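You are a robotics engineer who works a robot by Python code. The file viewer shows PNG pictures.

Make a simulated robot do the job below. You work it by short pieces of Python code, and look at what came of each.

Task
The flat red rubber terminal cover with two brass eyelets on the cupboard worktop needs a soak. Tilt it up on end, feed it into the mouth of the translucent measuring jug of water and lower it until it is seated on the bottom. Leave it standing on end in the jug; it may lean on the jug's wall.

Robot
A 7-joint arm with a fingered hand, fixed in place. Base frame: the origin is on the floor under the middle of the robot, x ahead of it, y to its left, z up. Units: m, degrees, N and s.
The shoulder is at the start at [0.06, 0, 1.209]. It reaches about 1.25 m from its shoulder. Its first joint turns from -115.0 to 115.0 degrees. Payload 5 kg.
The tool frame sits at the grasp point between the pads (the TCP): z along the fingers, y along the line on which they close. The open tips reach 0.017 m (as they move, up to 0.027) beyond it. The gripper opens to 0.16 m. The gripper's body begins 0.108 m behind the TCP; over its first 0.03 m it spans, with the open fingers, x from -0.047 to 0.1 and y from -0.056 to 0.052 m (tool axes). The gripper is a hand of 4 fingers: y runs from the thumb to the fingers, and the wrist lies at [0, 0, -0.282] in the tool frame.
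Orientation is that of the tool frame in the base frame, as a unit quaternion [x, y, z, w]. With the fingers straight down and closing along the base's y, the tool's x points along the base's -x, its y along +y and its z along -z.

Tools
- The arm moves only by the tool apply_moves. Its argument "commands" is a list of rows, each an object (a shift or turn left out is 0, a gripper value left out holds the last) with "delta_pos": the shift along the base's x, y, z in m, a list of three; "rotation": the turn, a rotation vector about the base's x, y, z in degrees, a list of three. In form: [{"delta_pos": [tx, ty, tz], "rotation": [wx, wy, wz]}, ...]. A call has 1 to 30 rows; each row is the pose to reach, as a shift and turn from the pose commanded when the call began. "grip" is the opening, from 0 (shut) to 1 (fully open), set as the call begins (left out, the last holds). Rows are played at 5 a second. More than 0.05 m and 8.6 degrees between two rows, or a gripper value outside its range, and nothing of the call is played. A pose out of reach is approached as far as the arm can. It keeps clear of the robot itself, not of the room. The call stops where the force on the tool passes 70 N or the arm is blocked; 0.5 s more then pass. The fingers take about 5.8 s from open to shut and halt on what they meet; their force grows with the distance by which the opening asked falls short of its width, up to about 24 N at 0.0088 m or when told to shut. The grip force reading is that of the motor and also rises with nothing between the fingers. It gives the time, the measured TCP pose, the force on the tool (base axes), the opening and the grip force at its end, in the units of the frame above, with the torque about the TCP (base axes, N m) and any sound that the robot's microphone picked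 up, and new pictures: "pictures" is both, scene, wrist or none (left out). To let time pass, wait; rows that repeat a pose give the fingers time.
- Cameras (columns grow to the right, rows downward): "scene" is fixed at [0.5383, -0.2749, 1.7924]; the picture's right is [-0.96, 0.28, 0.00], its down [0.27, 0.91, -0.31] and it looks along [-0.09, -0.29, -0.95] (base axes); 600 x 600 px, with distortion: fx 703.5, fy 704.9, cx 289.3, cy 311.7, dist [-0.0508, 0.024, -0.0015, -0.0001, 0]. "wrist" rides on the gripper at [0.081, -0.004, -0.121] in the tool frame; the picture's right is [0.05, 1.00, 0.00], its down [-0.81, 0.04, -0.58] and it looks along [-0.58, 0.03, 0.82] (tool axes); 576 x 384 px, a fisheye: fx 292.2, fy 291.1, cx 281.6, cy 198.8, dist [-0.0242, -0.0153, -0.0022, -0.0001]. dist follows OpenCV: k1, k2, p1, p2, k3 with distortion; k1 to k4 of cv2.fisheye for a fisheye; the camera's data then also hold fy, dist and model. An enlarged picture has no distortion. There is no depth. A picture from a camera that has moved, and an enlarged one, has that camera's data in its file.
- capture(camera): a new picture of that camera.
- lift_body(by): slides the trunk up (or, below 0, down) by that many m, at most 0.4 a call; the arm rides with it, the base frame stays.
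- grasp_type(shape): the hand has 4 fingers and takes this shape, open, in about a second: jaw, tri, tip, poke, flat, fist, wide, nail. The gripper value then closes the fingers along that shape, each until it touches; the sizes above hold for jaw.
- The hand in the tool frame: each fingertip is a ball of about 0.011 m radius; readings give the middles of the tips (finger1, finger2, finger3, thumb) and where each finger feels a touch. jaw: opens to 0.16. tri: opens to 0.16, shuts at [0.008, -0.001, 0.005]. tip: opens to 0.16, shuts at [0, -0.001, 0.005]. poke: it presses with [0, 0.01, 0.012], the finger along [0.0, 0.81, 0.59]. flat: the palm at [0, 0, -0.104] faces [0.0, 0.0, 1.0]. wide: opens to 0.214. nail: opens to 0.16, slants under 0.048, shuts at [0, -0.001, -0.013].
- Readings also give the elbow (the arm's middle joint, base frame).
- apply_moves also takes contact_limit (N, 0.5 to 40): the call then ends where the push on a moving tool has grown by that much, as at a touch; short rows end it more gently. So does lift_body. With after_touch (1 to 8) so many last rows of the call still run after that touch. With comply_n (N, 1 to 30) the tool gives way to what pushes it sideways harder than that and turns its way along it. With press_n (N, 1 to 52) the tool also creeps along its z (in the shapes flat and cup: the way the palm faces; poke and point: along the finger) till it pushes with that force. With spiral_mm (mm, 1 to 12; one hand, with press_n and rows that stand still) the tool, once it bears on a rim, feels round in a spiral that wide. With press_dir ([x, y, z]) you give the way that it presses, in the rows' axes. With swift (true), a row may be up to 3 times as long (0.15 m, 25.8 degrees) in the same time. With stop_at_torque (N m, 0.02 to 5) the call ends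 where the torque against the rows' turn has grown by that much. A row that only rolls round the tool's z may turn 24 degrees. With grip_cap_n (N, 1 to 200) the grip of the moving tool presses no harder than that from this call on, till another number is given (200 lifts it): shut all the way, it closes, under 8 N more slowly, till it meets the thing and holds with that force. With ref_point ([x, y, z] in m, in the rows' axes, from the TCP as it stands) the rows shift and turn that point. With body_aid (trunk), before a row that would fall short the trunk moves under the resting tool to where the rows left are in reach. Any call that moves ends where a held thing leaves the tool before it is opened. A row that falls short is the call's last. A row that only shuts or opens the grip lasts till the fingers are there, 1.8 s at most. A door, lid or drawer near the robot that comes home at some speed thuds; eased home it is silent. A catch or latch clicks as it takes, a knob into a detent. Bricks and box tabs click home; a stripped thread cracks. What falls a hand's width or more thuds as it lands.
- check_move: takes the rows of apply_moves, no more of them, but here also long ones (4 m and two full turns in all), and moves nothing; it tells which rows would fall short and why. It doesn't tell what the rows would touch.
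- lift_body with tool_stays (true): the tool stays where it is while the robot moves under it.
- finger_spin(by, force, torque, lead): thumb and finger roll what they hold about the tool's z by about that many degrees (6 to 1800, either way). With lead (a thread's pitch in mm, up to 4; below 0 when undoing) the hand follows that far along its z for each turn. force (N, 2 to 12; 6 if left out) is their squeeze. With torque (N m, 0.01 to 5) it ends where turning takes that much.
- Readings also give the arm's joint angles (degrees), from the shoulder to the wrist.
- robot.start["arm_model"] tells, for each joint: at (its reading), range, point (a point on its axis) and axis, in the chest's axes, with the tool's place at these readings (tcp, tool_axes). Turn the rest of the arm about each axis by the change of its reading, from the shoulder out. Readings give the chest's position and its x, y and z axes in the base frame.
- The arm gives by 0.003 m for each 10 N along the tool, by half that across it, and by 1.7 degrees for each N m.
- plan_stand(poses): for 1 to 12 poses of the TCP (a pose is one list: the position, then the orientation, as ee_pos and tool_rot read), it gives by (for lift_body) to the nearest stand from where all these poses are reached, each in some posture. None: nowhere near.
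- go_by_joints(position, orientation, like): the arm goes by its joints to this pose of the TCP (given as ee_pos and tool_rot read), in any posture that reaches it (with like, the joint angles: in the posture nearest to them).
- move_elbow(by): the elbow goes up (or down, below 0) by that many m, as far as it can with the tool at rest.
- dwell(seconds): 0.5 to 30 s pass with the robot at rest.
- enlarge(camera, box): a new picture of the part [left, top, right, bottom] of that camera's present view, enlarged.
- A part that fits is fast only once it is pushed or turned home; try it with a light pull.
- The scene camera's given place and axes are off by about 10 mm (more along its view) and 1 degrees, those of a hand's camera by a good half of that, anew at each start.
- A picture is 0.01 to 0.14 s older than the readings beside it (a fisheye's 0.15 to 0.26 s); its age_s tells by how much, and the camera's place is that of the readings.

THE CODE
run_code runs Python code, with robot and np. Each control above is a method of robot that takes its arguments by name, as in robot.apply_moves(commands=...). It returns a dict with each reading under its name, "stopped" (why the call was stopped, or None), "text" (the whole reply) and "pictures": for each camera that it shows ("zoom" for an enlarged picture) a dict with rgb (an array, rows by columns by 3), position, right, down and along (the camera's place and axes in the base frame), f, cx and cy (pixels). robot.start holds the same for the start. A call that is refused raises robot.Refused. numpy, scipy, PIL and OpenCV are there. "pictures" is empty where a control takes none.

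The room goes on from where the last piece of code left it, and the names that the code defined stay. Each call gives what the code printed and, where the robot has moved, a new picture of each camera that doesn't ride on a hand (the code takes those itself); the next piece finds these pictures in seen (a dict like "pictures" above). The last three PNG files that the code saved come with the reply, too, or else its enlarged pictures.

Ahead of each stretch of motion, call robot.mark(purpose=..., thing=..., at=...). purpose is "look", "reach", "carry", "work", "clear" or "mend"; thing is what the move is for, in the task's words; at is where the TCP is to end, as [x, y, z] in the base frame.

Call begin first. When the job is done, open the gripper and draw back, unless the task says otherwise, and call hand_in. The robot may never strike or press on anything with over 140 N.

Request:
begin()

```text
The code runs in /workdir/runs/start0.
time: 0.0
ee_pos: [0.1743, -0.6138, 1.1088]
tool_rot: [0.0, 1.0, 0.0, 0.0]
ft_force: [0.4, -0.2, 0.0]
torque: [-0.01, -0.02, -0.01]
grip_width: 0.1597
grip_force: 0.0
shape: jaw
fingertips: [[0.0301, 0.0896, 0.0063], [0.0, 0.0901, 0.0072], [-0.0296, 0.0894, 0.0058], [-0.0001, -0.0926, 0.0041]]
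joint angles: [38.2, 34.8, -55.6, 105.5, 33.8, 58.0, 162.1]
elbow: [0.2748, -0.2177, 1.6067]
trunk travel left (down, up): [-0.564, 0.426]
chest position: [-0.0001, -0.0006, 1.2086]
chest axes: [[1.0, 0.0, 0.0], [0.0, 1.0, 0.0002], [0.0, -0.0002, 1.0]]
at 0 s; pictures: scene
```

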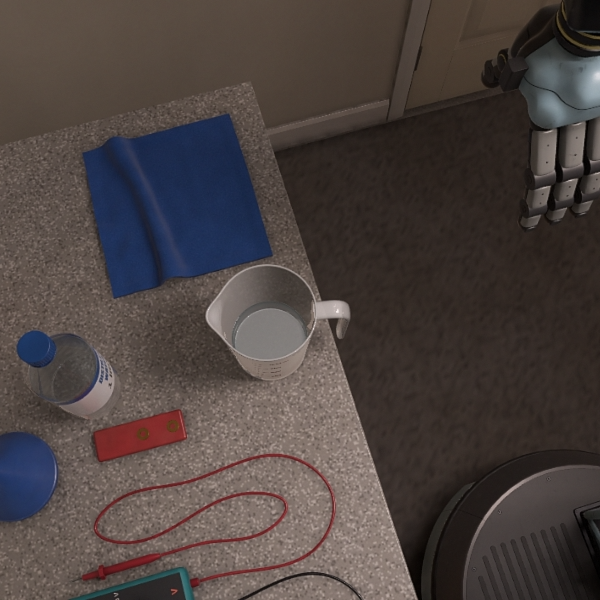

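```python
print(robot.start.keys())
for k,v in robot.start.items():
    if k not in('pictures','text'): print(k,v)
from PIL import Image
s=robot.capture(camera='scene')
print({k:v for k,v in s['pictures']['scene'].items() if k!='rgb'})
w=robot.capture(camera='wrist')
print({k:v for k,v in w['pictures']['wrist'].items() if k!='rgb'})
Image.fromarray(w['pictures']['wrist']['rgb']).save('w0.png')
z1=robot.enlarge(camera='scene',box=[80,375,200,495])
Image.fromarray(z1['pictures']['zoom']['rgb']).save('z1.png')
z2=robot.enlarge(camera='scene',box=[190,235,370,415])
Image.fromarray(z2['pictures']['zoom']['rgb']).save('z2.png')
print({k:v for k,v in z2['pictures']['zoom'].items() if k!='rgb'})
```

```text
dict_keys(['stopped', 'text', 'time', 'ee_pos', 'tool_rot', 'ft_force', 'torque', 'grip_width', 'grip_force', 'shape', 'fingertips', 'joint angles', 'elbow', 'trunk travel left (down, up)', 'chest position', 'chest axes', 'pictures', 'arm_model'])
stopped None
time 0.0
ee_pos [0.1743, -0.6138, 1.1088]
tool_rot [0.0, 1.0, 0.0, 0.0]
ft_force [0.4, -0.2, 0.0]
torque [-0.01, -0.02, -0.01]
grip_width 0.1597
grip_force 0.0
shape jaw
fingertips [[0.0301, 0.0896, 0.0063], [0.0, 0.0901, 0.0072], [-0.0296, 0.0894, 0.0058], [-0.0001, -0.0926, 0.0041]]
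joint angles [38.2, 34.8, -55.6, 105.5, 33.8, 58.0, 162.1]
elbow [0.2748, -0.2177, 1.6067]
trunk travel left (down, up) [-0.564, 0.426]
chest position [-0.0001, -0.0006, 1.2086]
chest axes [[1.0, 0.0, 0.0], [0.0, 1.0, 0.0002], [0.0, -0.0002, 1.0]]
arm_model {'at': [38.24, 34.79, -55.61, 105.52, 33.78, 58.0, 162.08], 'range': [[-112.0, 112.0], [-18.0, 155.0], [-147.0, 147.0], [2.0, 147.0], [-164.0, 164.0], [-115.0, 115.0], [-172.0, 172.0]], 'point': [[0.06, 0.0002, -0.0999], [0.06, 0.0002, 0.0001], [0.1271, -0.0527, 0.1231], [0.2773, -0.2164, 0.3962], [0.2558, -0.3609, 0.3485], [0.1741, -0.6137, 0.1824], [0.1741, -0.6137, 0.1124]], 'axis': [[0.0, -0.0002, -1.0], [0.6189, 0.7855, -0.0001], [0.4481, -0.353, 0.8213], [0.8819, 0.0242, -0.4708], [-0.2609, -0.8068, -0.5301], [0.9513, -0.3082, 0.0008], [0.0008, -0.0001, -1.0]], 'slides': [False, False, False, False, False, False, False], 'tcp': [0.1743, -0.6137, -0.0994], 'tool_axes': [[-1.0, 0.0004, -0.0008], [0.0004, 1.0, -0.0001], [0.0008, -0.0001, -1.0]]}
{'position': array([ 0.5383, -0.2749,  1.7924]), 'right': array([-0.9593,  0.2825,  0.    ]), 'down': array([ 0.269 ,  0.9131, -0.3063]), 'along': array([-0.0866, -0.2938, -0.9519]), 'f': 703.5, 'cx': 289.3, 'cy': 311.7, 'fy': 704.9, 'dist': array([-0.0508,  0.024 , -0.0015, -0.0001,  0.    ]), 'model': 'radial', 'age_s': 0.07}
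{'position': array([ 0.0935, -0.6172,  1.2304]), 'right': array([-5.130e-02,  9.987e-01, -3.000e-04]), 'down': array([0.815 , 0.042 , 0.5779]), 'along': array([ 0.5771,  0.0294, -0.8161]), 'f': 292.2, 'cx': 281.6, 'cy': 198.8, 'fy': 291.1, 'dist': array([-0.0242, -0.0153, -0.0022, -0.0001]), 'model': 'fisheye', 'age_s': 0.241}
{'position': array([ 0.5383, -0.2749,  1.7924]), 'right': array([-0.9593,  0.2825,  0.    ]), 'down': array([ 0.269 ,  0.9131, -0.3063]), 'along': array([-0.0866, -0.2938, -0.9519]), 'f': 2338.6, 'cx': 330.9, 'cy': 255.4, 'age_s': 0.07}
at 0 s; pictures: w0.png, z1.png, z2.png
```

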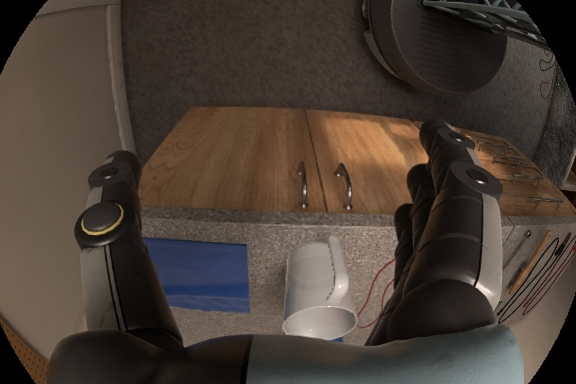

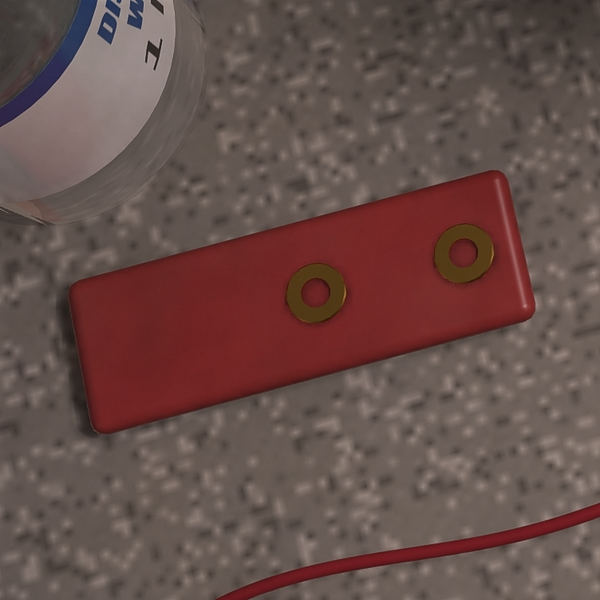

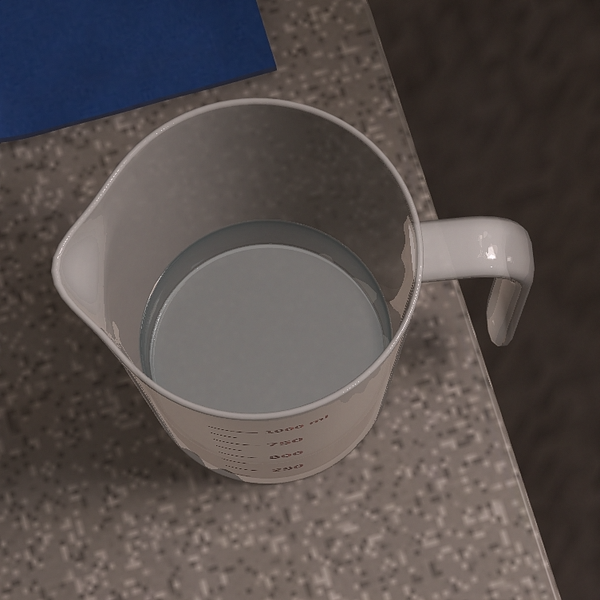

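```python
import cv2
from scipy.spatial.transform import Rotation as Rot
def ray(c,u,v):
    if 'dist' in c and c.get('model')=='fisheye':
        K=np.array([[c['f'],0,c['cx']],[0,c['fy'],c['cy']],[0,0,1.]])
        x,y=cv2.fisheye.undistortPoints(np.array([[[u,v]]],float),K,np.array(c['dist'],float))[0,0]
    elif 'dist' in c:
        K=np.array([[c['f'],0,c['cx']],[0,c['fy'],c['cy']],[0,0,1.]])
        x,y=cv2.undistortPoints(np.array([[[u,v]]],float),K,np.array(c['dist'],float))[0,0]
    else:
        x,y=(u-c['cx'])/c['f'],(v-c['cy'])/c['f']
    d=x*np.array(c['right'])+y*np.array(c['down'])+np.array(c['along'])
    return np.array(c['position']),d/np.linalg.norm(d)
def onz(c,u,v,z):
    p,d=ray(c,u,v); return p+d*(z-p[2])/d[2]
def proj(c,P):
    P=np.atleast_2d(np.array(P,float))-np.array(c['position'])
    Q=np.stack([P@c['right'],P@c['down'],P@c['along']],1)
    if 'dist' in c:
        K=np.array([[c['f'],0,c['cx']],[0,c['fy'],c['cy']],[0,0,1.]])
        if c.get('model')=='fisheye':
            return cv2.fisheye.projectPoints(Q[:,None,:],np.zeros(3),np.zeros(3),K,np.array(c['dist'],float))[0][:,0]
        return cv2.projectPoints(Q,np.zeros(3),np.zeros(3),K,np.array(c['dist'],float))[0][:,0]
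    return np.stack([Q[:,0]/Q[:,2]*c['f']+c['cx'],Q[:,1]/Q[:,2]*c['f']+c['cy']],1)
def tri(rs):
    A=np.zeros((3,3));b=np.zeros(3)
    for p,d in rs:
        M=np.eye(3)-np.outer(d,d);A+=M;b+=M@p
    X=np.linalg.solve(A,b)
    return X,[np.linalg.norm(np.cross(X-p,d)) for p,d in rs]
S0=s['pictures']['scene'];W0=w['pictures']['wrist'];Z1=z1['pictures']['zoom'];Z2=z2['pictures']['zoom']
Z3=robot.enlarge(camera='wrist',box=[255,215,385,345])['pictures']['zoom']
Image.fromarray(Z3['rgb']).save('z3.png')
Z4=robot.enlarge(camera='wrist',box=[140,200,300,330])['pictures']['zoom']
Image.fromarray(Z4['rgb']).save('z4.png')
Z5=robot.enlarge(camera='scene',box=[70,80,300,310])['pictures']['zoom']
Image.fromarray(Z5['rgb']).save('z5.png')
for Z in (Z3,Z4,Z5): print({k:v for k,v in Z.items() if k!='rgb'},Z['rgb'].shape)
```

```text
{'position': array([ 0.0935, -0.6172,  1.2304]), 'right': array([-5.130e-02,  9.987e-01, -3.000e-04]), 'down': array([0.815 , 0.042 , 0.5779]), 'along': array([ 0.5771,  0.0294, -0.8161]), 'f': 1087.6, 'cx': 118.2, 'cy': -61.0, 'age_s': 0.241} (576, 576, 3)
{'position': array([ 0.0935, -0.6172,  1.2304]), 'right': array([-5.130e-02,  9.987e-01, -3.000e-04]), 'down': array([0.815 , 0.042 , 0.5779]), 'along': array([ 0.5771,  0.0294, -0.8161]), 'f': 886.3, 'cx': 515.5, 'cy': 46.1, 'age_s': 0.241} (576, 576, 3)
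{'position': array([ 0.5383, -0.2749,  1.7924]), 'right': array([-0.9593,  0.2825,  0.    ]), 'down': array([ 0.269 ,  0.9131, -0.3063]), 'along': array([-0.0866, -0.2938, -0.9519]), 'f': 1820.3, 'cx': 572.1, 'cy': 603.4, 'age_s': 0.07} (600, 600, 3)
at 0 s; pictures: z3.png, z4.png, z5.png
```

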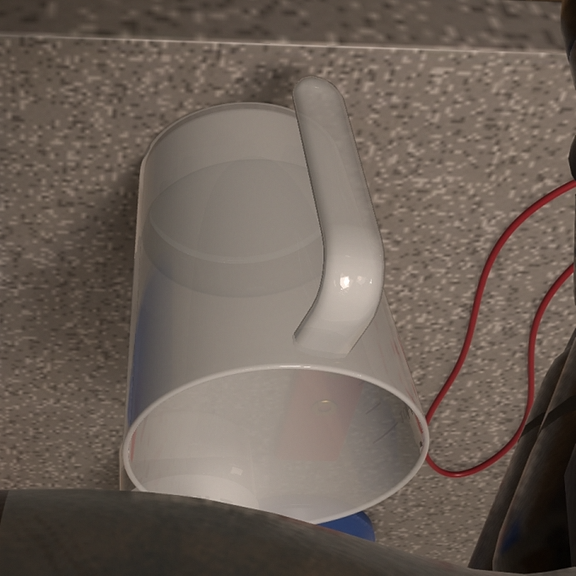

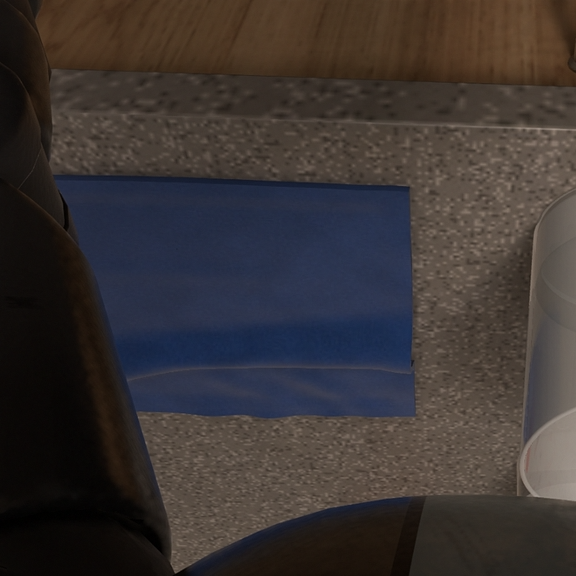

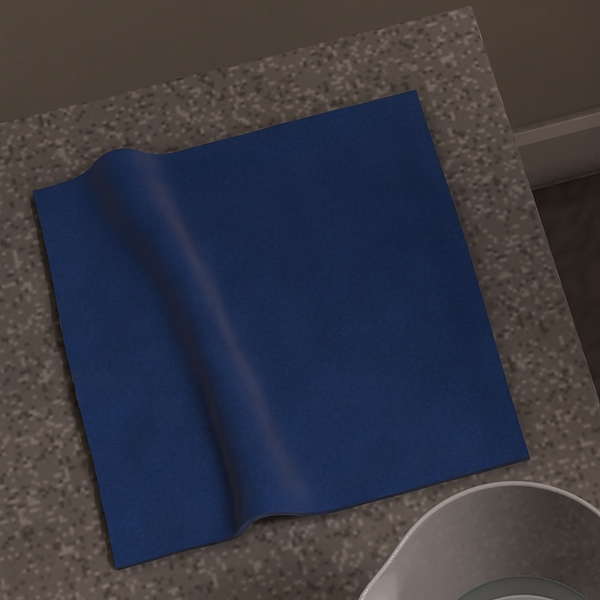

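```python
print('cloth near',tri([ray(Z5,528,459),ray(Z4,410,186)]))
print('cloth far',tri([ray(Z5,118,568),ray(Z4,415,416)]))
print('handle tip',tri([ray(Z2,500,344),ray(Z3,315,78)]))
print('wire apex',tri([ray(S0,94,528),ray(Z3,463,474)]))
print('eyelet',tri([ray(Z1,316,293),ray(Z3,325,405)]),tri([ray(Z1,464,253),ray(Z3,325,405)]))
for z in (.85,.88,.9):
    print(z,'edge',onz(Z5,470,8,z),onz(S0,418,599,z),onz(Z3,0,35,z),onz(Z3,560,52,z))
    C=[onz(Z1,*p,z) for p in [(67,284),(505,167),(539,316),(94,436)]]
    print(np.round(C,4),[np.linalg.norm(C[i]-C[(i+1)%4]) for i in range(4)])
from scipy.optimize import least_squares
rimS=[(255,100),(300,104),(350,126),(400,182),(420,260),(403,325),(350,386),(300,410),(250,416),(200,409),(150,383),(200,109),(160,131)]
rimW=[(123,455),(140,418),(200,380),(280,366),(350,374),(400,401),(428,445),(400,491),(350,515)]
def res(p):
    r=[]
    for c,pts in((Z2,rimS),(Z3,rimW)):
        for u,v in pts:
            X=onz(c,u,v,p[2]); r.append(np.linalg.norm(X[:2]-p[:2])-p[3])
    return r
f=least_squares(res,[.5,-.5,1.05,.06]);print(f.x,np.round(f.fun,4))
```

```text
cloth near (array([ 0.45421633, -0.65490409,  0.86022588]), [np.float64(0.0048670761027014625), np.float64(0.004867076102701365)])
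cloth far (array([ 0.68467259, -0.65591144,  0.86008808]), [np.float64(0.004229354525969705), np.float64(0.0042293545259696)])
handle tip (array([ 0.40420496, -0.50863406,  0.88155025]), [np.float64(0.008716636111876012), np.float64(0.008716636111876022)])
wire apex (array([ 0.77697593, -0.35612119,  0.85217958]), [np.float64(0.0004730608320438066), np.float64(0.0004730608320437767)])
eyelet (array([ 0.68922235, -0.45877475,  0.85889639]), [np.float64(0.004218840123150898), np.float64(0.004218840123150928)]) (array([ 0.64923107, -0.46129075,  0.88031747]), [np.float64(0.01203726909210034), np.float64(0.012037269092100266)])
0.85 edge [ 0.40465964 -0.94798096  0.85      ] [ 0.40447688 -0.15699952  0.85      ] [ 0.41898531 -0.65470568  0.85      ] [ 0.41592762 -0.39613165  0.85      ]
[[ 0.7529 -0.4779  0.85  ]
 [ 0.6318 -0.4754  0.85  ]
 [ 0.6326 -0.4335  0.85  ]
 [ 0.7541 -0.4362  0.85  ]] [np.float64(0.12116543831655952), np.float64(0.041892339095624655), np.float64(0.1215460850307042), np.float64(0.041753861299695647)]
0.88 edge [ 0.4089139  -0.92655436  0.88      ] [ 0.40873695 -0.16075272  0.88      ] [ 0.39331612 -0.65174782  0.88      ] [ 0.39049958 -0.41356606  0.88      ]
[[ 0.7461 -0.4714  0.88  ]
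 [ 0.6288 -0.469   0.88  ]
 [ 0.6296 -0.4285  0.88  ]
 [ 0.7472 -0.431   0.88  ]] [np.float64(0.11730830424451279), np.float64(0.04055875444699481), np.float64(0.11767683359721404), np.float64(0.040424684900087396)]
0.9 edge [ 0.41175007 -0.91226996  0.9       ] [ 0.411577   -0.16325485  0.9       ] [ 0.37620333 -0.64977591  0.9       ] [ 0.37354755 -0.425189    0.9       ]
[[ 0.7416 -0.4671  0.9   ]
 [ 0.6268 -0.4648  0.9   ]
 [ 0.6276 -0.4251  0.9   ]
 [ 0.7427 -0.4276  0.9   ]] [np.float64(0.11473688152981507), np.float64(0.039669698014574935), np.float64(0.115097332641554), np.float64(0.0395385673003485)]
[ 0.49509053 -0.53038267  1.00082025  0.05872876] [-0.0019 -0.0002  0.0012  0.0023  0.0039  0.0042  0.0041  0.0037  0.0026
  0.0019  0.0004 -0.0029 -0.0043  0.0057  0.0034  0.0007 -0.0026 -0.0051
 -0.008  -0.0053 -0.0024 -0.0013]
at 0 s; pictures: none, as the robot has not moved
```

```python
Z6=robot.enlarge(camera='scene',box=[150,400,200,450])['pictures']['zoom']
Image.fromarray(Z6['rgb']).save('z6.png')
Z7=robot.enlarge(camera='scene',box=[360,0,600,240])['pictures']['zoom']
Image.fromarray(Z7['rgb']).save('z7.png')
Z8=robot.enlarge(camera='wrist',box=[300,290,350,340])['pictures']['zoom']
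a=Z8['rgb'].astype(float);a=np.clip((a-70)*3,0,255).astype(np.uint8)
Image.fromarray(a).save('z8.png')
for Z in (Z6,Z7,Z8): print({k:v for k,v in Z.items() if k in('f','cx','cy')})
```

```text
{'f': 8378.0, 'cx': 1665.5, 'cy': -1051.6}
{'f': 1724.4, 'cx': -173.5, 'cy': 774.2}
{'f': 2148.7, 'cx': -64.3, 'cy': -645.8}
at 0 s; pictures: z6.png, z7.png, z8.png
```

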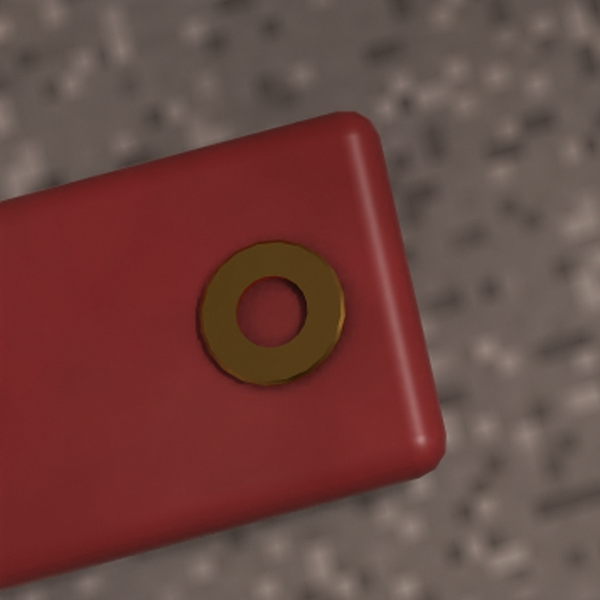

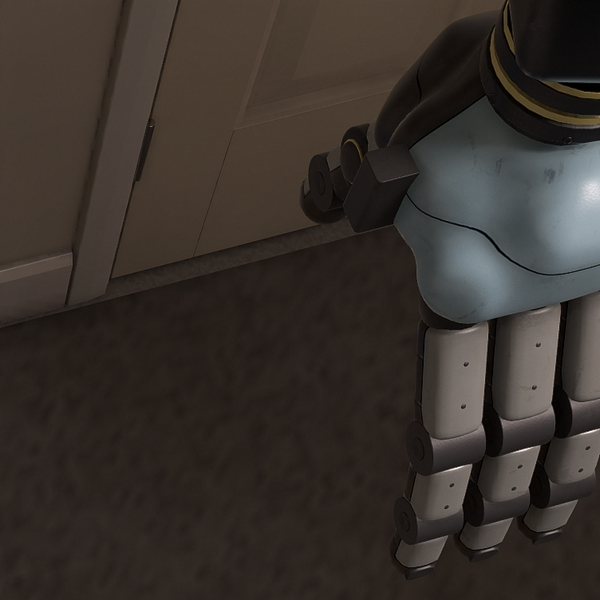

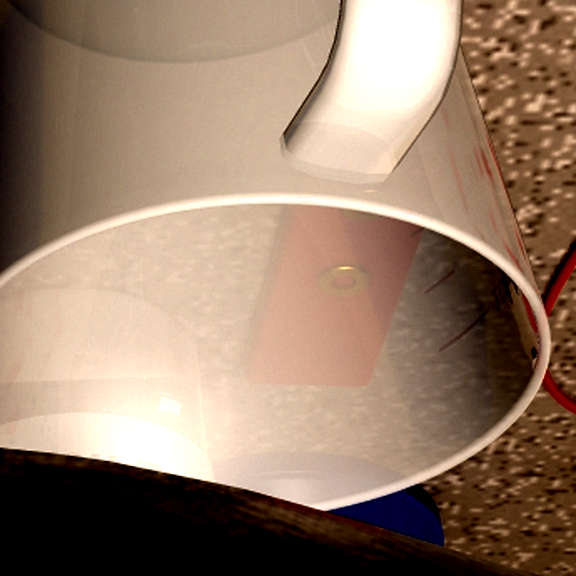

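```python
acc=[robot.enlarge(camera='wrist',box=[312,303,340,331])['pictures']['zoom'] for i in range(4)]
Z9=acc[0];a=np.mean([z['rgb'].astype(float) for z in acc],0)
r=(a[...,0]-a[...,1]);r=cv2.GaussianBlur(r,(0,0),1)
r=np.clip((r-np.percentile(r,5))/(np.percentile(r,99)-np.percentile(r,5)),0,1)*255
b=np.clip((a-95)*4,0,255)
Image.fromarray(np.concatenate([b,np.dstack([r]*3)],1).astype(np.uint8)).save('z9.png')
print({k:v for k,v in Z9.items() if k in('f','cx','cy')})
Z10=robot.enlarge(camera='scene',box=[0,310,220,530])['pictures']['zoom']
Image.fromarray(Z10['rgb']).save('z10.png')
```

```text
{'f': 2148.7, 'cx': -66.3, 'cy': -654.3}
at 0 s; pictures: z9.png, z10.png
```

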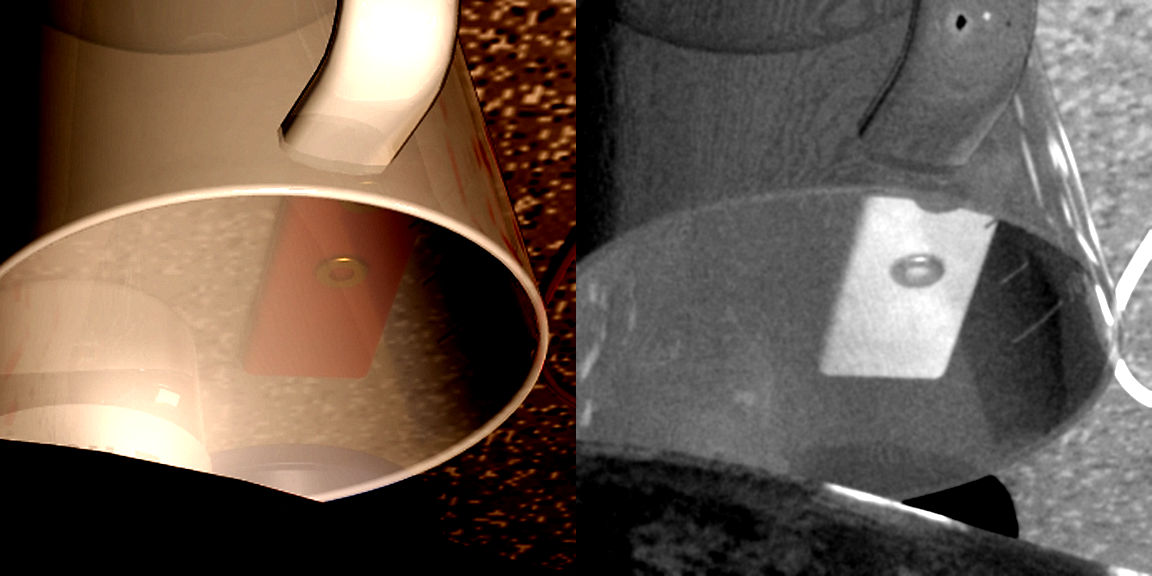

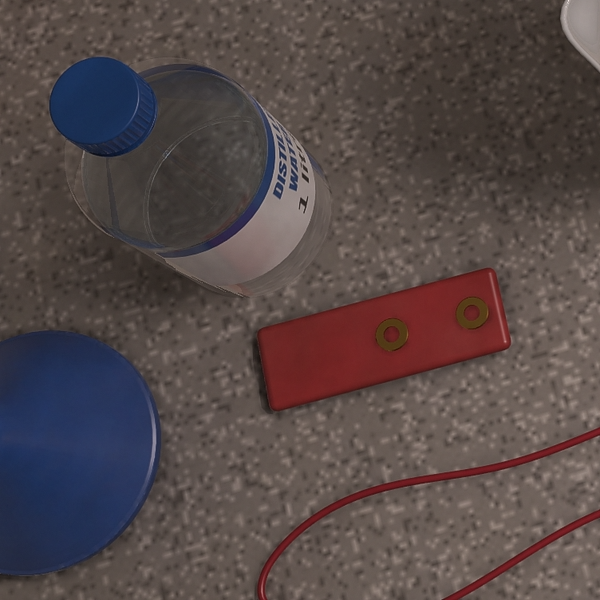

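```python
np.set_printoptions(precision=4,suppress=True)
zt=0.858
print('eyelets',onz(Z1,464,253,zt+.01),onz(Z1,316,293,zt+.01), onz(Z9,342,270,zt+.01))
print('spout',onz(Z2,52,270,1.0))
print('bottle base',[onz(Z10,u,v,zt) for u,v in[(333,205),(310,268),(250,297)]])
print('wire',[onz(S0,u,v,zt) for u,v in[(130,492),(190,479),(240,463),(275,455),(320,475),(334,510)]])
cmdP=np.array(robot.start['ee_pos']);cmdR=Rot.from_quat(robot.start['tool_rot'])
R0=Rot.from_quat([0,1,0,0])
def row(P,R): return {'delta_pos':[float(x) for x in np.array(P)-cmdP],'rotation':[float(x) for x in (R*cmdR.inv()).as_rotvec(degrees=True)]}
r=robot.check_move(commands=[row(p,R0) for p in([.58,-.455,1.08],[.645,-.455,1.0],[.645,-.455,.883],[.645,-.455,1.16],[.49,-.53,1.16],[.49,-.53,.98])])
print(r['text'])
```

```text
eyelets [ 0.6459 -0.4523  0.868 ] [ 0.686 -0.453  0.868] [ 0.6796 -0.4657  0.868 ]
spout [ 0.5628 -0.5422  1.    ]
bottle base [array([ 0.7016, -0.5266,  0.858 ]), array([ 0.7193, -0.4986,  0.858 ]), array([ 0.7509, -0.4929,  0.858 ])]
wire [array([ 0.7208, -0.3864,  0.858 ]), array([ 0.6418, -0.3807,  0.858 ]), array([ 0.5739, -0.3823,  0.858 ]), array([ 0.5271, -0.3793,  0.858 ]), array([ 0.478, -0.338,  0.858]), array([ 0.4737, -0.2906,  0.858 ])]
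would fall short: row 1, 2, 3, 4, 5 (row 1: joint 7 at its end (1 is at the shoulder); short by 0.037 m and 0.0 degrees; another posture of the arm reaches the last pose; with body_aid the robot looks for a place from which the rows are in reach)
fingertips at the last pose, as now bent (base frame): [[0.46, -0.44, 0.974], [0.49, -0.44, 0.974], [0.52, -0.44, 0.974], [0.49, -0.622, 0.977]]
at 0 s; pictures: scene
```

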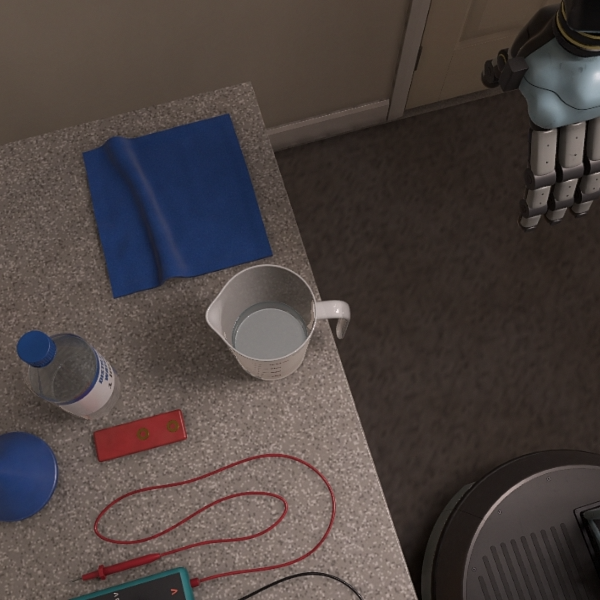

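```python
am=robot.start['arm_model']
def fk(q):
    T=np.eye(4);pts=[]
    for i in range(7):
        ax=np.array(am['axis'][i]);p=np.array(am['point'][i])
        pts.append((T@np.r_[p,1])[:3]+[0,0,1.2086])
        Rm=Rot.from_rotvec(ax/np.linalg.norm(ax)*np.radians(q[i]-am['at'][i])).as_matrix()
        M=np.eye(4);M[:3,:3]=Rm;M[:3,3]=p-Rm@p;T=T@M
    return (T@np.r_[am['tcp'],1])[:3]+[0,0,1.2086],Rot.from_matrix(T[:3,:3])*R0,pts
lo,hi=np.array(am['range']).T
def ik(P,R,j3,q0):
    def f(q):
        p,r,_=fk(q);return np.r_[(p-P)*100,(r*R.inv()).as_rotvec(degrees=True),q[2]-j3]
    o=least_squares(f,q0);return o.x,o.cost
for P in([.645,-.455,.883],[.49,-.53,1.16],[.49,-.53,.98]):
    q=np.array(am['at'])
    for j3 in(-110,-90,-70,-55,-30,0):
        q,c=ik(np.array(P),R0,j3,np.array(am['at']));print(P,np.round(q),round(c,3),fk(q)[2][3])
Rz=lambda a:Rot.from_euler('z',a,degrees=True)
Ry=lambda a:Rot.from_euler('y',a,degrees=True)
Rx=lambda a:Rot.from_euler('x',a,degrees=True)
def rowv(P,v): return {'delta_pos':[float(x) for x in np.array(P)-cmdP],'rotation':v}
r=robot.check_move(commands=[rowv([.38,-.53,1.1],[0,0,90])]+[rowv(p,[0,0,179]) for p in([.58,-.455,1.08],[.645,-.455,1.0],[.645,-.455,.883],[.645,-.455,1.16],[.49,-.53,1.16],[.49,-.53,.98])])
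print(r['text'])
```

```text
[0.645, -0.455, 0.883] [  -2.  112. -110.   90.  113.  108.  190.] 0.0 [ 0.5296 -0.0257  1.0359]
[0.645, -0.455, 0.883] [ -5.  95. -90.  90.  95.  90. 185.] 0.0 [ 0.5594 -0.0001  1.1685]
[0.645, -0.455, 0.883] [ -2.  77. -70.  90.  76.  71. 187.] 0.0 [ 0.5505 -0.025   1.3077]
[0.645, -0.455, 0.883] [  4.  66. -55.  90.  62.  59. 192.] 0.0 [ 0.5229 -0.0681  1.3878]
[0.645, -0.455, 0.883] [ 18.  55. -30.  90.  35.  45. 207.] 0.0 [ 0.4623 -0.1534  1.4648]
[0.645, -0.455, 0.883] [ 38.  51.   0.  90.   0.  40. 232.] 0.0 [ 0.3862 -0.2538  1.4917]
[0.49, -0.53, 1.16] [   7.   83. -110.   94.   82.  109.  167.] 0.0 [ 0.5455 -0.0989  1.2829]
[0.49, -0.53, 1.16] [  3.  63. -90.  94.  63.  88. 174.] 0.0 [ 0.5019 -0.0674  1.435 ]
[0.49, -0.53, 1.16] [  7.  46. -70.  94.  45.  73. 185.] 0.0 [ 0.4216 -0.084   1.5451]
[0.49, -0.53, 1.16] [ 14.  37. -55.  94.  33.  67. 194.] 0.0 [ 0.3649 -0.1099  1.5907]
[0.49, -0.53, 1.16] [ 29.  29. -30.  94.  16.  61. 206.] 0.0 [ 0.2916 -0.1541  1.6253]
[0.49, -0.53, 1.16] [ 51.  27.  -0.  94.   0.  60. 219.] 0.0 [ 0.2251 -0.2035  1.6356]
[0.49, -0.53, 0.98] [   7.  104. -110.  100.  102.  112.  168.] 0.0 [ 0.5388 -0.0992  1.0998]
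[0.49, -0.53, 0.98] [  3.  83. -90. 100.  84.  89. 167.] 0.0 [ 0.5526 -0.0715  1.2659]
[0.49, -0.53, 0.98] [  7.  63. -70. 100.  65.  68. 173.] 0.0 [ 0.5046 -0.095   1.4192]
[0.49, -0.53, 0.98] [ 14.  52. -55. 100.  51.  56. 181.] 0.0 [ 0.4505 -0.1314  1.4937]
[0.49, -0.53, 0.98] [ 29.  42. -30. 100.  28.  46. 197.] 0.0 [ 0.3642 -0.1951  1.5556]
[0.49, -0.53, 0.98] [ 51.  38.   0. 100.   0.  42. 219.] 0.0 [ 0.2752 -0.2653  1.5751]
every row is in reach
fingertips at the last pose, as now bent (base frame): [[0.518, -0.621, 0.974], [0.488, -0.62, 0.974], [0.458, -0.62, 0.974], [0.492, -0.438, 0.977]]
at 0 s; pictures: scene
```

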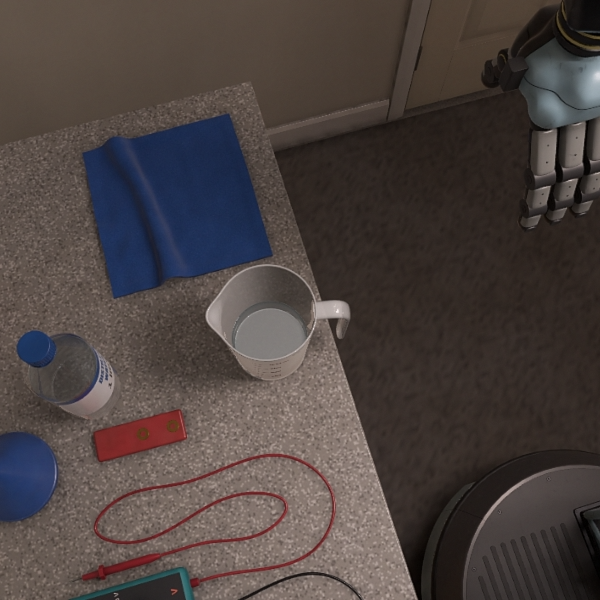

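```python
def ease(n,k=3):
    v=np.ones(n)
    for i in range(min(k,n//2)):
        v[i]=v[n-1-i]=(i+1)/(k+1)
    return np.cumsum(v)/v.sum()
last=None
def play(poses,**kw):
    global cmdP,cmdR,last
    r=robot.apply_moves(commands=[row(P,R) for P,R in poses],**kw)
    if r['stopped'] is None: cmdP,cmdR=np.array(poses[-1][0],float),poses[-1][1]
    else: cmdP,cmdR=np.array(r['ee_pos']),Rot.from_quat(r['tool_rot'])
    last=r;print(r['text']);return r
def line(P,R,n,k=3):
    rv=(R*cmdR.inv()).as_rotvec()
    return [(cmdP+(np.array(P)-cmdP)*t,Rot.from_rotvec(rv*t)*cmdR) for t in ease(n,k)]
def tipsW(r): return np.array(r['ee_pos'])+Rot.from_quat(r['tool_rot']).apply(np.array(r['fingertips']))
P1=np.array([.625,-.457,1.07])
robot.mark(purpose='reach',thing='red rubber terminal cover',at=P1.tolist())
r=robot.grasp_type(shape='tip');print(r['text'])
r=play([(cmdP+(P1-cmdP)*t,Rz(179*t)*R0) for t in ease(24)],grip=0.42,pictures='wrist')
W1=robot.capture(camera='wrist')['pictures']['wrist']
Image.fromarray(W1['rgb']).resize((1152,768),Image.LANCZOS).save('w1.png')
```

```text
time: 0.9
ee_pos: [0.1743, -0.6138, 1.1088]
tool_rot: [0.0, 1.0, 0.0, 0.0]
ft_force: [-0.3, -0.5, -0.4]
torque: [0.0, 0.0, -0.02]
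grip_width: 0.1597
grip_force: 0.1
shape: tip
fingertips: [[0.03, 0.1234, -0.0148], [0.0, 0.0901, 0.0072], [-0.0299, 0.1241, -0.0143], [0.0003, -0.0925, 0.0041]]
joint angles: [38.2, 34.8, -55.6, 105.5, 33.8, 58.0, 162.1]
elbow: [0.2748, -0.2177, 1.6067]
trunk travel left (down, up): [-0.564, 0.426]
chest position: [-0.0001, -0.0006, 1.2086]
chest axes: [[1.0, 0.0, 0.0], [0.0, 1.0, 0.0002], [0.0, -0.0002, 1.0]]
time: 6.3
ee_pos: [0.624, -0.4582, 1.0709]
tool_rot: [1.0, -0.009, 0.0, -0.001]
ft_force: [0.0, 0.2, 0.1]
torque: [0.0, 0.0, 0.0]
grip_width: 0.0661
grip_force: 0.1
shape: tip
fingertips: [[0.0302, 0.1241, -0.0161], [-0.0003, 0.0432, 0.0069], [-0.0294, 0.124, -0.0147], [0.0, -0.0481, 0.0042]]
joint angles: [32.4, 36.4, -9.6, 89.9, 7.0, 54.3, 46.9]
elbow: [0.3361, -0.181, 1.5854]
joints allow a turn about the tool's z of: [160.0, -260.0]
trunk travel left (down, up): [-0.564, 0.426]
chest position: [-0.0004, -0.0004, 1.2091]
chest axes: [[1.0, 0.0, 0.0002], [0.0, 1.0, 0.0], [-0.0002, 0.0, 1.0]]
at 6 s; pictures: scene, w1.png
```

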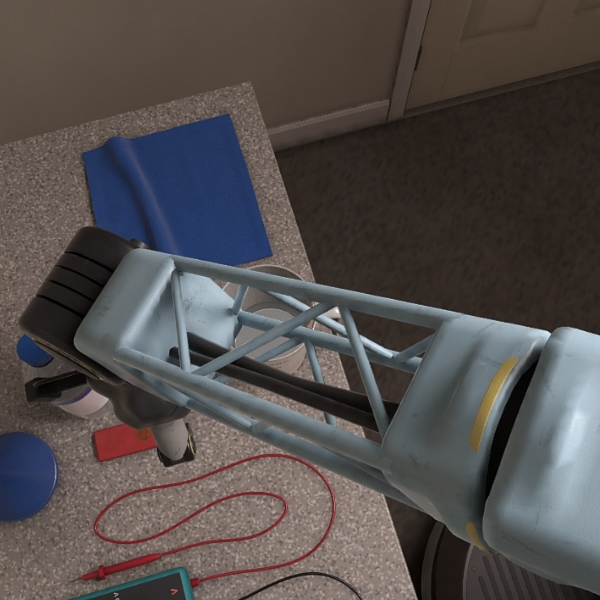

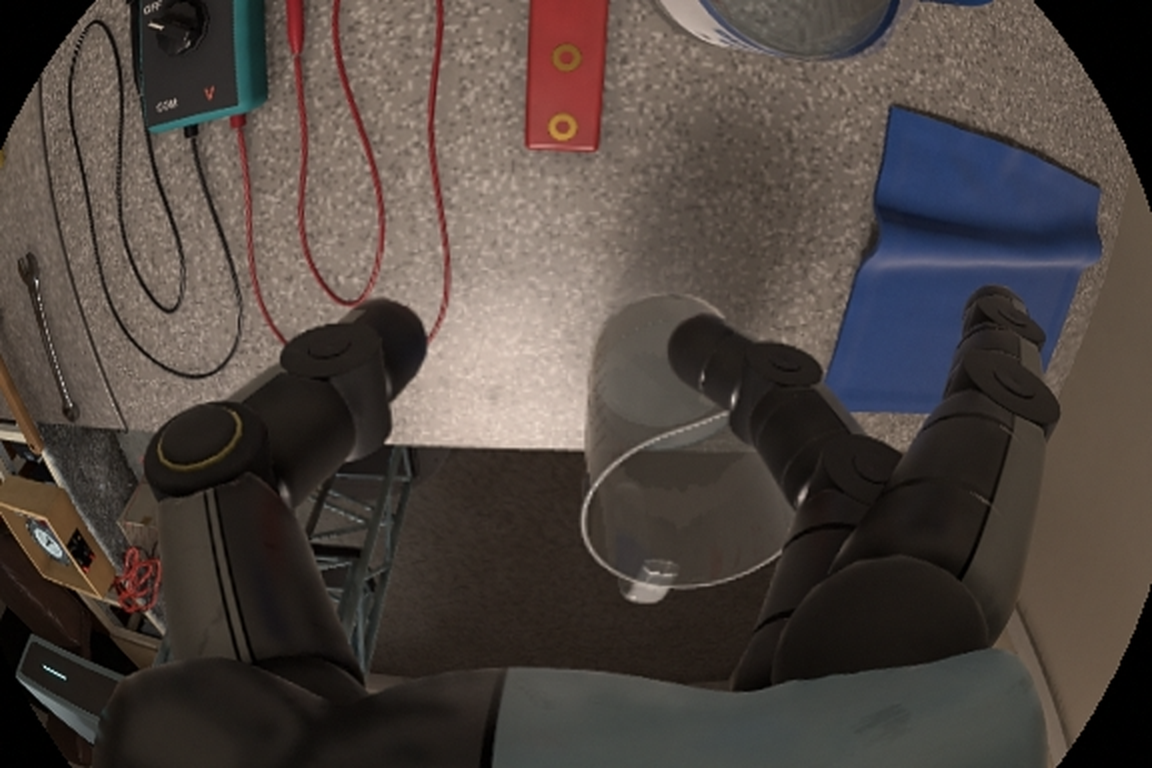

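```python
r1=robot.capture(camera='wrist');W1=r1['pictures']['wrist'];print(r1['text'])
def toolcam(c,r):
    R=Rot.from_quat(r['tool_rot']).inv();d=dict(c)
    d['position']=R.apply(c['position']-np.array(r['ee_pos']))
    for k in('right','down','along'): d[k]=R.apply(c[k])
    return d
def onx(c,u,v,x):
    p,d=ray(c,u,v); return p+d*(x-p[0])/d[0]
T1=toolcam(W1,r1 if 'ee_pos' in r1 else last);print({k:v for k,v in T1.items() if k!='rgb'})
for n,(u,v,x) in dict(thtip=(390,336,0),thD=(328,347,.013),thP=(200,438,.016),ftip=(700,345,0),fD=(785,362,.012),fP=(865,460,.013),f1tip=(992,312,.03),f1D=(1010,313,.042),f1P=(1012,382,.043),f1M=(885,625,.045)).items():
    print(n,onx(T1,u/2,v/2,x))
A1=robot.enlarge(camera='wrist',box=[235,0,335,100])['pictures']['zoom']
A2=robot.enlarge(camera='wrist',box=[255,135,435,315])['pictures']['zoom']
A3=robot.enlarge(camera='wrist',box=[60,135,240,315])['pictures']['zoom']
for n,Z in dict(a1=A1,a2=A2,a3=A3).items():
    Image.fromarray(Z['rgb']).save(n+'.png');print({k:v for k,v in Z.items() if k!='rgb'})
```

```text
taken
{'position': array([ 0.0826, -0.0055, -0.1203]), 'right': array([ 0.0514,  0.9986, -0.0011]), 'down': array([-0.8159,  0.0413, -0.5766]), 'along': array([-0.5758,  0.0304,  0.8171]), 'f': 292.2, 'cx': 281.6, 'cy': 198.8, 'fy': 291.1, 'dist': array([-0.0242, -0.0153, -0.0022, -0.0001]), 'model': 'fisheye', 'age_s': 0.229}
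thtip [ 0.     -0.0518  0.0246]
thD [ 0.013  -0.0591 -0.0042]
thP [ 0.016  -0.0736 -0.0447]
ftip [0.     0.0395 0.027 ]
fD [ 0.012   0.0547 -0.0003]
fP [ 0.013   0.0605 -0.0394]
f1tip [0.03   0.1294 0.0097]
f1D [ 0.042   0.1073 -0.0183]
f1P [ 0.043   0.0765 -0.0535]
f1M [ 0.045   0.0235 -0.0982]
{'position': array([ 0.7067, -0.4544,  1.1912]), 'right': array([ 0.0334, -0.9994, -0.0009]), 'down': array([-0.8165, -0.0278,  0.5765]), 'along': array([-0.5762, -0.0184, -0.8171]), 'f': 1172.2, 'cx': 270.6, 'cy': 991.2, 'age_s': 0.229}
{'position': array([ 0.7067, -0.4544,  1.1912]), 'right': array([ 0.0334, -0.9994, -0.0009]), 'down': array([-0.8165, -0.0278,  0.5765]), 'along': array([-0.5762, -0.0184, -0.8171]), 'f': 791.5, 'cx': 77.1, 'cy': 197.2, 'age_s': 0.229}
{'position': array([ 0.7067, -0.4544,  1.1912]), 'right': array([ 0.0334, -0.9994, -0.0009]), 'down': array([-0.8165, -0.0278,  0.5765]), 'along': array([-0.5762, -0.0184, -0.8171]), 'f': 617.8, 'cx': 664.8, 'cy': 202.4, 'age_s': 0.229}
at 6 s; pictures: a1.png, a2.png, a3.png
```

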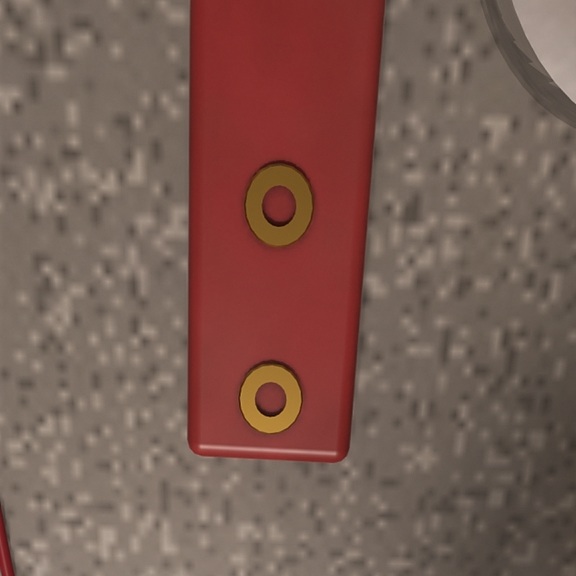

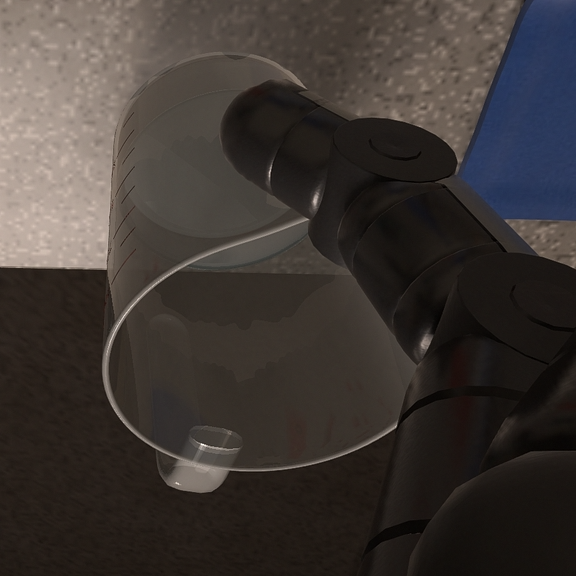

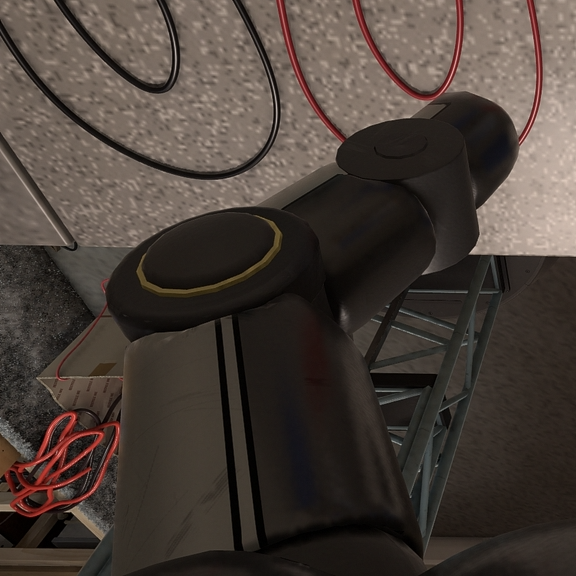

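```python
B=[robot.enlarge(camera='wrist',box=b)['pictures']['zoom'] for b in ([200,60,360,220],[320,20,480,180],[120,0,280,160],[460,120,550,210],[150,130,240,220],[320,130,410,220])]
Image.fromarray(np.concatenate([B[4]['rgb'],B[5]['rgb'],B[3]['rgb']],1)).save('tips.png')
def rect(c,z,x0=.40,x1=.80,y0=-.70,y1=-.33,res=.0005):
    xs=np.arange(x0,x1,res);ys=np.arange(y0,y1,res)
    X,Y=np.meshgrid(xs,ys);P=np.stack([X.ravel(),Y.ravel(),np.full(X.size,z)],1)
    uv=proj(c,P).astype(np.float32).reshape(*X.shape,2)
    im=cv2.remap(c['rgb'],uv[...,0],uv[...,1],cv2.INTER_LINEAR)
    return im,uv
def match(c1,c2,z,thr=.6,h=24,S=50,step=24):
    i1,u1=rect(c1,z);i2,u2=rect(c2,z)
    def hp(i):
        g=cv2.cvtColor(i,cv2.COLOR_RGB2GRAY).astype(np.float32);return cv2.GaussianBlur(g,(0,0),1.2)-cv2.GaussianBlur(g,(0,0),6),g>0
    g1,m1=hp(i1);g2,m2=hp(i2);out=[]
    g2=np.pad(g2,S)
    for y in range(h,g1.shape[0]-h,step):
        for x in range(h,g1.shape[1]-h,step):
            if not m1[y-h:y+h+1,x-h:x+h+1].all(): continue
            pt=i1[y-h:y+h+1,x-h:x+h+1].astype(float)
            if ((pt[...,0]/(pt[...,1]+1))>1.5).any() or ((pt[...,2]/(pt[...,0]+1))>1.2).any(): continue
            t=g1[y-h:y+h+1,x-h:x+h+1]
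            if np.median(abs(t))<1.2: continue
            m=cv2.matchTemplate(g2[y-h:y+h+1+2*S,x-h:x+h+1+2*S],t,cv2.TM_CCOEFF_NORMED)
            _,mx,_,(a,b)=cv2.minMaxLoc(m)
            if mx<thr or not(0<a<2*S and 0<b<2*S): continue
            mm=m.copy();mm[max(b-6,0):b+7,max(a-6,0):a+7]=0
            if mm.max()>.7*mx: continue
            da=.5*(m[b,a-1]-m[b,a+1])/(m[b,a-1]-2*mx+m[b,a+1]);db=.5*(m[b-1,a]-m[b+1,a])/(m[b-1,a]-2*mx+m[b+1,a])
            X,Y=x+a+da-S,y+b+db-S
            out.append((u1[y,x].astype(float),np.array([cv2.getRectSubPix(np.ascontiguousarray(u2[...,k]),(1,1),(float(X),float(Y)))[0,0] for k in(0,1)],float),(X-x)*.5,(Y-y)*.5))
    return out
M=[]
for n1,c1,k1,n2,c2,k2 in [('A1',A1,'w','Z1',Z1,'s'),('B0',B[0],'w','Z2',Z2,'s'),('B0',B[0],'w','Z10',Z10,'s'),('B1',B[1],'w','Z10',Z10,'s'),('B1',B[1],'w','Z2',Z2,'s'),('B2',B[2],'w','Z10',Z10,'s'),('B0',B[0],'w','Z3',Z3,'w'),('B1',B[1],'w','Z3',Z3,'w'),('Z2',Z2,'s','Z3',Z3,'w'),('Z5',Z5,'s','Z4',Z4,'w'),('Z10',Z10,'s','Z3',Z3,'w')]:
    o=match(c1,c2,.858)
    print(n1,n2,len(o),np.percentile([x[2:] for x in o],[5,50,95],axis=0).round(1).tolist() if o else '')
    if o: M.append((c1,k1,c2,k2,np.array([x[0] for x in o]),np.array([x[1] for x in o])))
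```

```text
A1 Z1 22 [[-13.4, 2.7], [-13.2, 3.1], [-12.4, 3.3]]
B0 Z2 67 [[-15.6, 3.2], [-13.8, 3.6], [3.2, 10.0]]
B0 Z10 48 [[-20.1, -3.3], [-13.3, 3.2], [17.6, 7.6]]
B1 Z10 87 [[-14.3, 2.8], [-13.9, 3.0], [-13.4, 3.1]]
B1 Z2 18 [[-16.0, -1.0], [-14.1, 3.0], [-12.1, 5.8]]
B2 Z10 42 [[-12.8, 1.9], [-12.4, 2.6], [-11.9, 3.1]]
B0 Z3 81 [[-14.7, -10.1], [-12.2, -8.8], [-11.8, -8.3]]
B1 Z3 70 [[-16.2, -7.8], [-13.8, -6.9], [-11.9, -5.0]]
Z2 Z3 37 [[1.9, -12.8], [3.5, -12.3], [4.8, -10.4]]
Z5 Z4 24 [[-1.4, -10.1], [2.1, -9.6], [6.4, -8.4]]
Z10 Z3 79 [[-8.1, -14.5], [-3.4, -12.1], [-0.1, -9.3]]
at 6 s; pictures: tips.png
```

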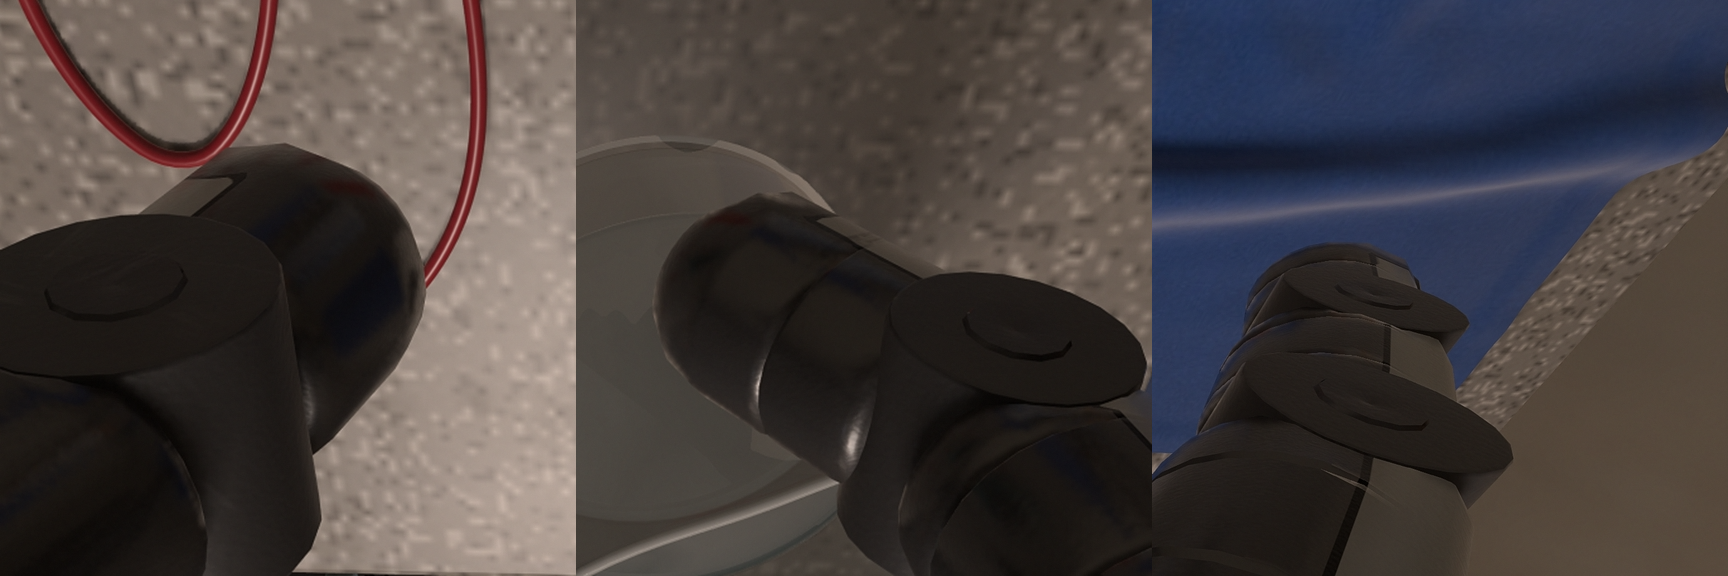

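```python
def corr(c,p):
    A=np.stack([c['right'],c['down'],c['along']],1);d=dict(c)
    d['position']=c['position']+A@p[:3]
    A2_=A@Rot.from_rotvec(p[3:6]).as_matrix()
    d['right'],d['down'],d['along']=A2_.T
    return d
TC=toolcam(W0,robot.start)
def intool(c):
    d=dict(c)
    for k in('position','right','down','along'): d[k]=TC[k]
    return d
def rays(c,uv):
    uv=np.array(uv,float)
    d=np.outer((uv[:,0]-c['cx'])/c['f'],c['right'])+np.outer((uv[:,1]-c['cy'])/c['f'],c['down'])+c['along']
    return d/np.linalg.norm(d,axis=1)[:,None]
def onzs(c,uv,z):
    d=rays(c,uv);return c['position']+d*((z-c['position'][2])/d[:,2])[:,None]
balls=[(B[4],[(283,143),(335,157),(380,188),(412,235),(425,285),(413,330)],[0,-.0481,.0042],.013),
       (B[5],[(179,195),(139,210),(104,240),(84,275),(78,305),(89,350)],[0,.0432,.0069],.011),
       (B[3],[(103,282),(133,253),(183,243),(228,247)],[.03,.124,-.015],.011)]
def bres(x,wb=1.,show=False):
    pp={'w':x[:6],'s':x[6:12]};z=x[12];r=[]
    for c1,k1,c2,k2,u1,u2 in M:
        e=(onzs(corr(c1,pp[k1]),u1,z)-onzs(corr(c2,pp[k2]),u2,z))[:,:2]
        if show: print('pair',np.median(e,0)*1000,np.median(abs(e),0)*1000)
        r+=list(e.ravel()/.001)
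    for c,uv,C,R in balls:
        cc=corr(intool(c),pp['w']);d=rays(cc,uv)
        e=np.linalg.norm(np.cross(np.array(C)-cc['position'],d),axis=1)-R
        if show: print('ball',e*1000)
        r+=list(e/.001*wb)
    r+=list(x[:3]/.005)+list(x[3:6]/.01)+list(x[6:9]/.01)+list(x[9:12]/.017)
    return np.array(r)
for wb in(0,1):
    o=least_squares(bres,np.r_[np.zeros(12),.858],loss='soft_l1',x_scale=.01,args=(wb,))
    o=least_squares(bres,o.x,loss='cauchy',f_scale=1.5,x_scale=.01,args=(wb,))
    print(wb,o.x[:3]*1000,np.degrees(o.x[3:6]),o.x[6:9]*1000,np.degrees(o.x[9:12]),o.x[12]);bres(o.x,wb,True)
    print(np.sqrt(np.diag(np.linalg.inv(o.jac.T@o.jac))))
    if wb==0: cal0=o.x
cal=o.x
```

```text
0 [ 1.954   1.6844 -0.724 ] [-0.6532  0.2038  0.1068] [1.9499 3.0539 6.3757] [ 0.4479 -0.8613 -0.2199] 0.8622443371805196
pair [-0.0249 -0.1686] [0.0363 0.1686]
pair [-0.014  -0.0627] [0.1247 0.0757]
pair [-0.0878 -0.017 ] [0.0932 0.0648]
pair [-0.031   0.0255] [0.0322 0.0592]
pair [0.0229 0.0725] [0.0991 0.0809]
pair [0.0125 0.2034] [0.0218 0.2043]
pair [ 0.0479 -0.0498] [0.1038 0.0785]
pair [-0.0261  0.0024] [0.0479 0.1047]
pair [-0.0098  0.0093] [0.0231 0.0263]
pair [-0.2312 -0.1075] [0.2312 0.1075]
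pair [0.0067 0.0414] [0.0592 0.0648]
ball [2.0547 2.6698 3.0281 3.0339 2.8644 1.7713]
ball [1.9657 2.0585 1.948  1.6949 1.3223 0.1545]
ball [5.5533 5.1663 2.5502 0.297 ]
[0.0025 0.0039 0.004  0.0006 0.0046 0.0063 0.0034 0.0029 0.0067 0.0029
 0.0036 0.0074 0.0061]
1 [ 1.4484  4.6054 -8.6798] [-0.6758  0.21    0.1009] [ 1.7531  0.256  -5.9784] [ 0.3953 -0.8699 -0.2318] 0.868171286744328
pair [-0.0247 -0.1651] [0.032  0.1651]
pair [-0.0074 -0.0557] [0.1239 0.0845]
pair [-0.0845 -0.0139] [0.0899 0.0686]
pair [-0.0277  0.0236] [0.0315 0.0616]
pair [0.0251 0.0673] [0.1036 0.0837]
pair [0.0056 0.1996] [0.0149 0.2054]
pair [ 0.0543 -0.0159] [0.1    0.0515]
pair [-0.0108 -0.0318] [0.0387 0.1011]
pair [-0.0131  0.0229] [0.0244 0.0275]
pair [-0.2109 -0.1206] [0.2109 0.1206]
pair [-0.0052  0.035 ] [0.064  0.0754]
ball [-0.0343 -0.1319 -0.0943  0.056   0.4551  0.1593]
ball [-0.1743 -0.2846 -0.2423 -0.0451  0.0966 -0.0744]
ball [ 0.357   0.713  -0.1027  0.1342]
[0.0005 0.0004 0.0012 0.0003 0.0009 0.0014 0.0027 0.0025 0.0023 0.0025
 0.0029 0.0017 0.0007]
at 6 s; pictures: none, as the robot has not moved
```

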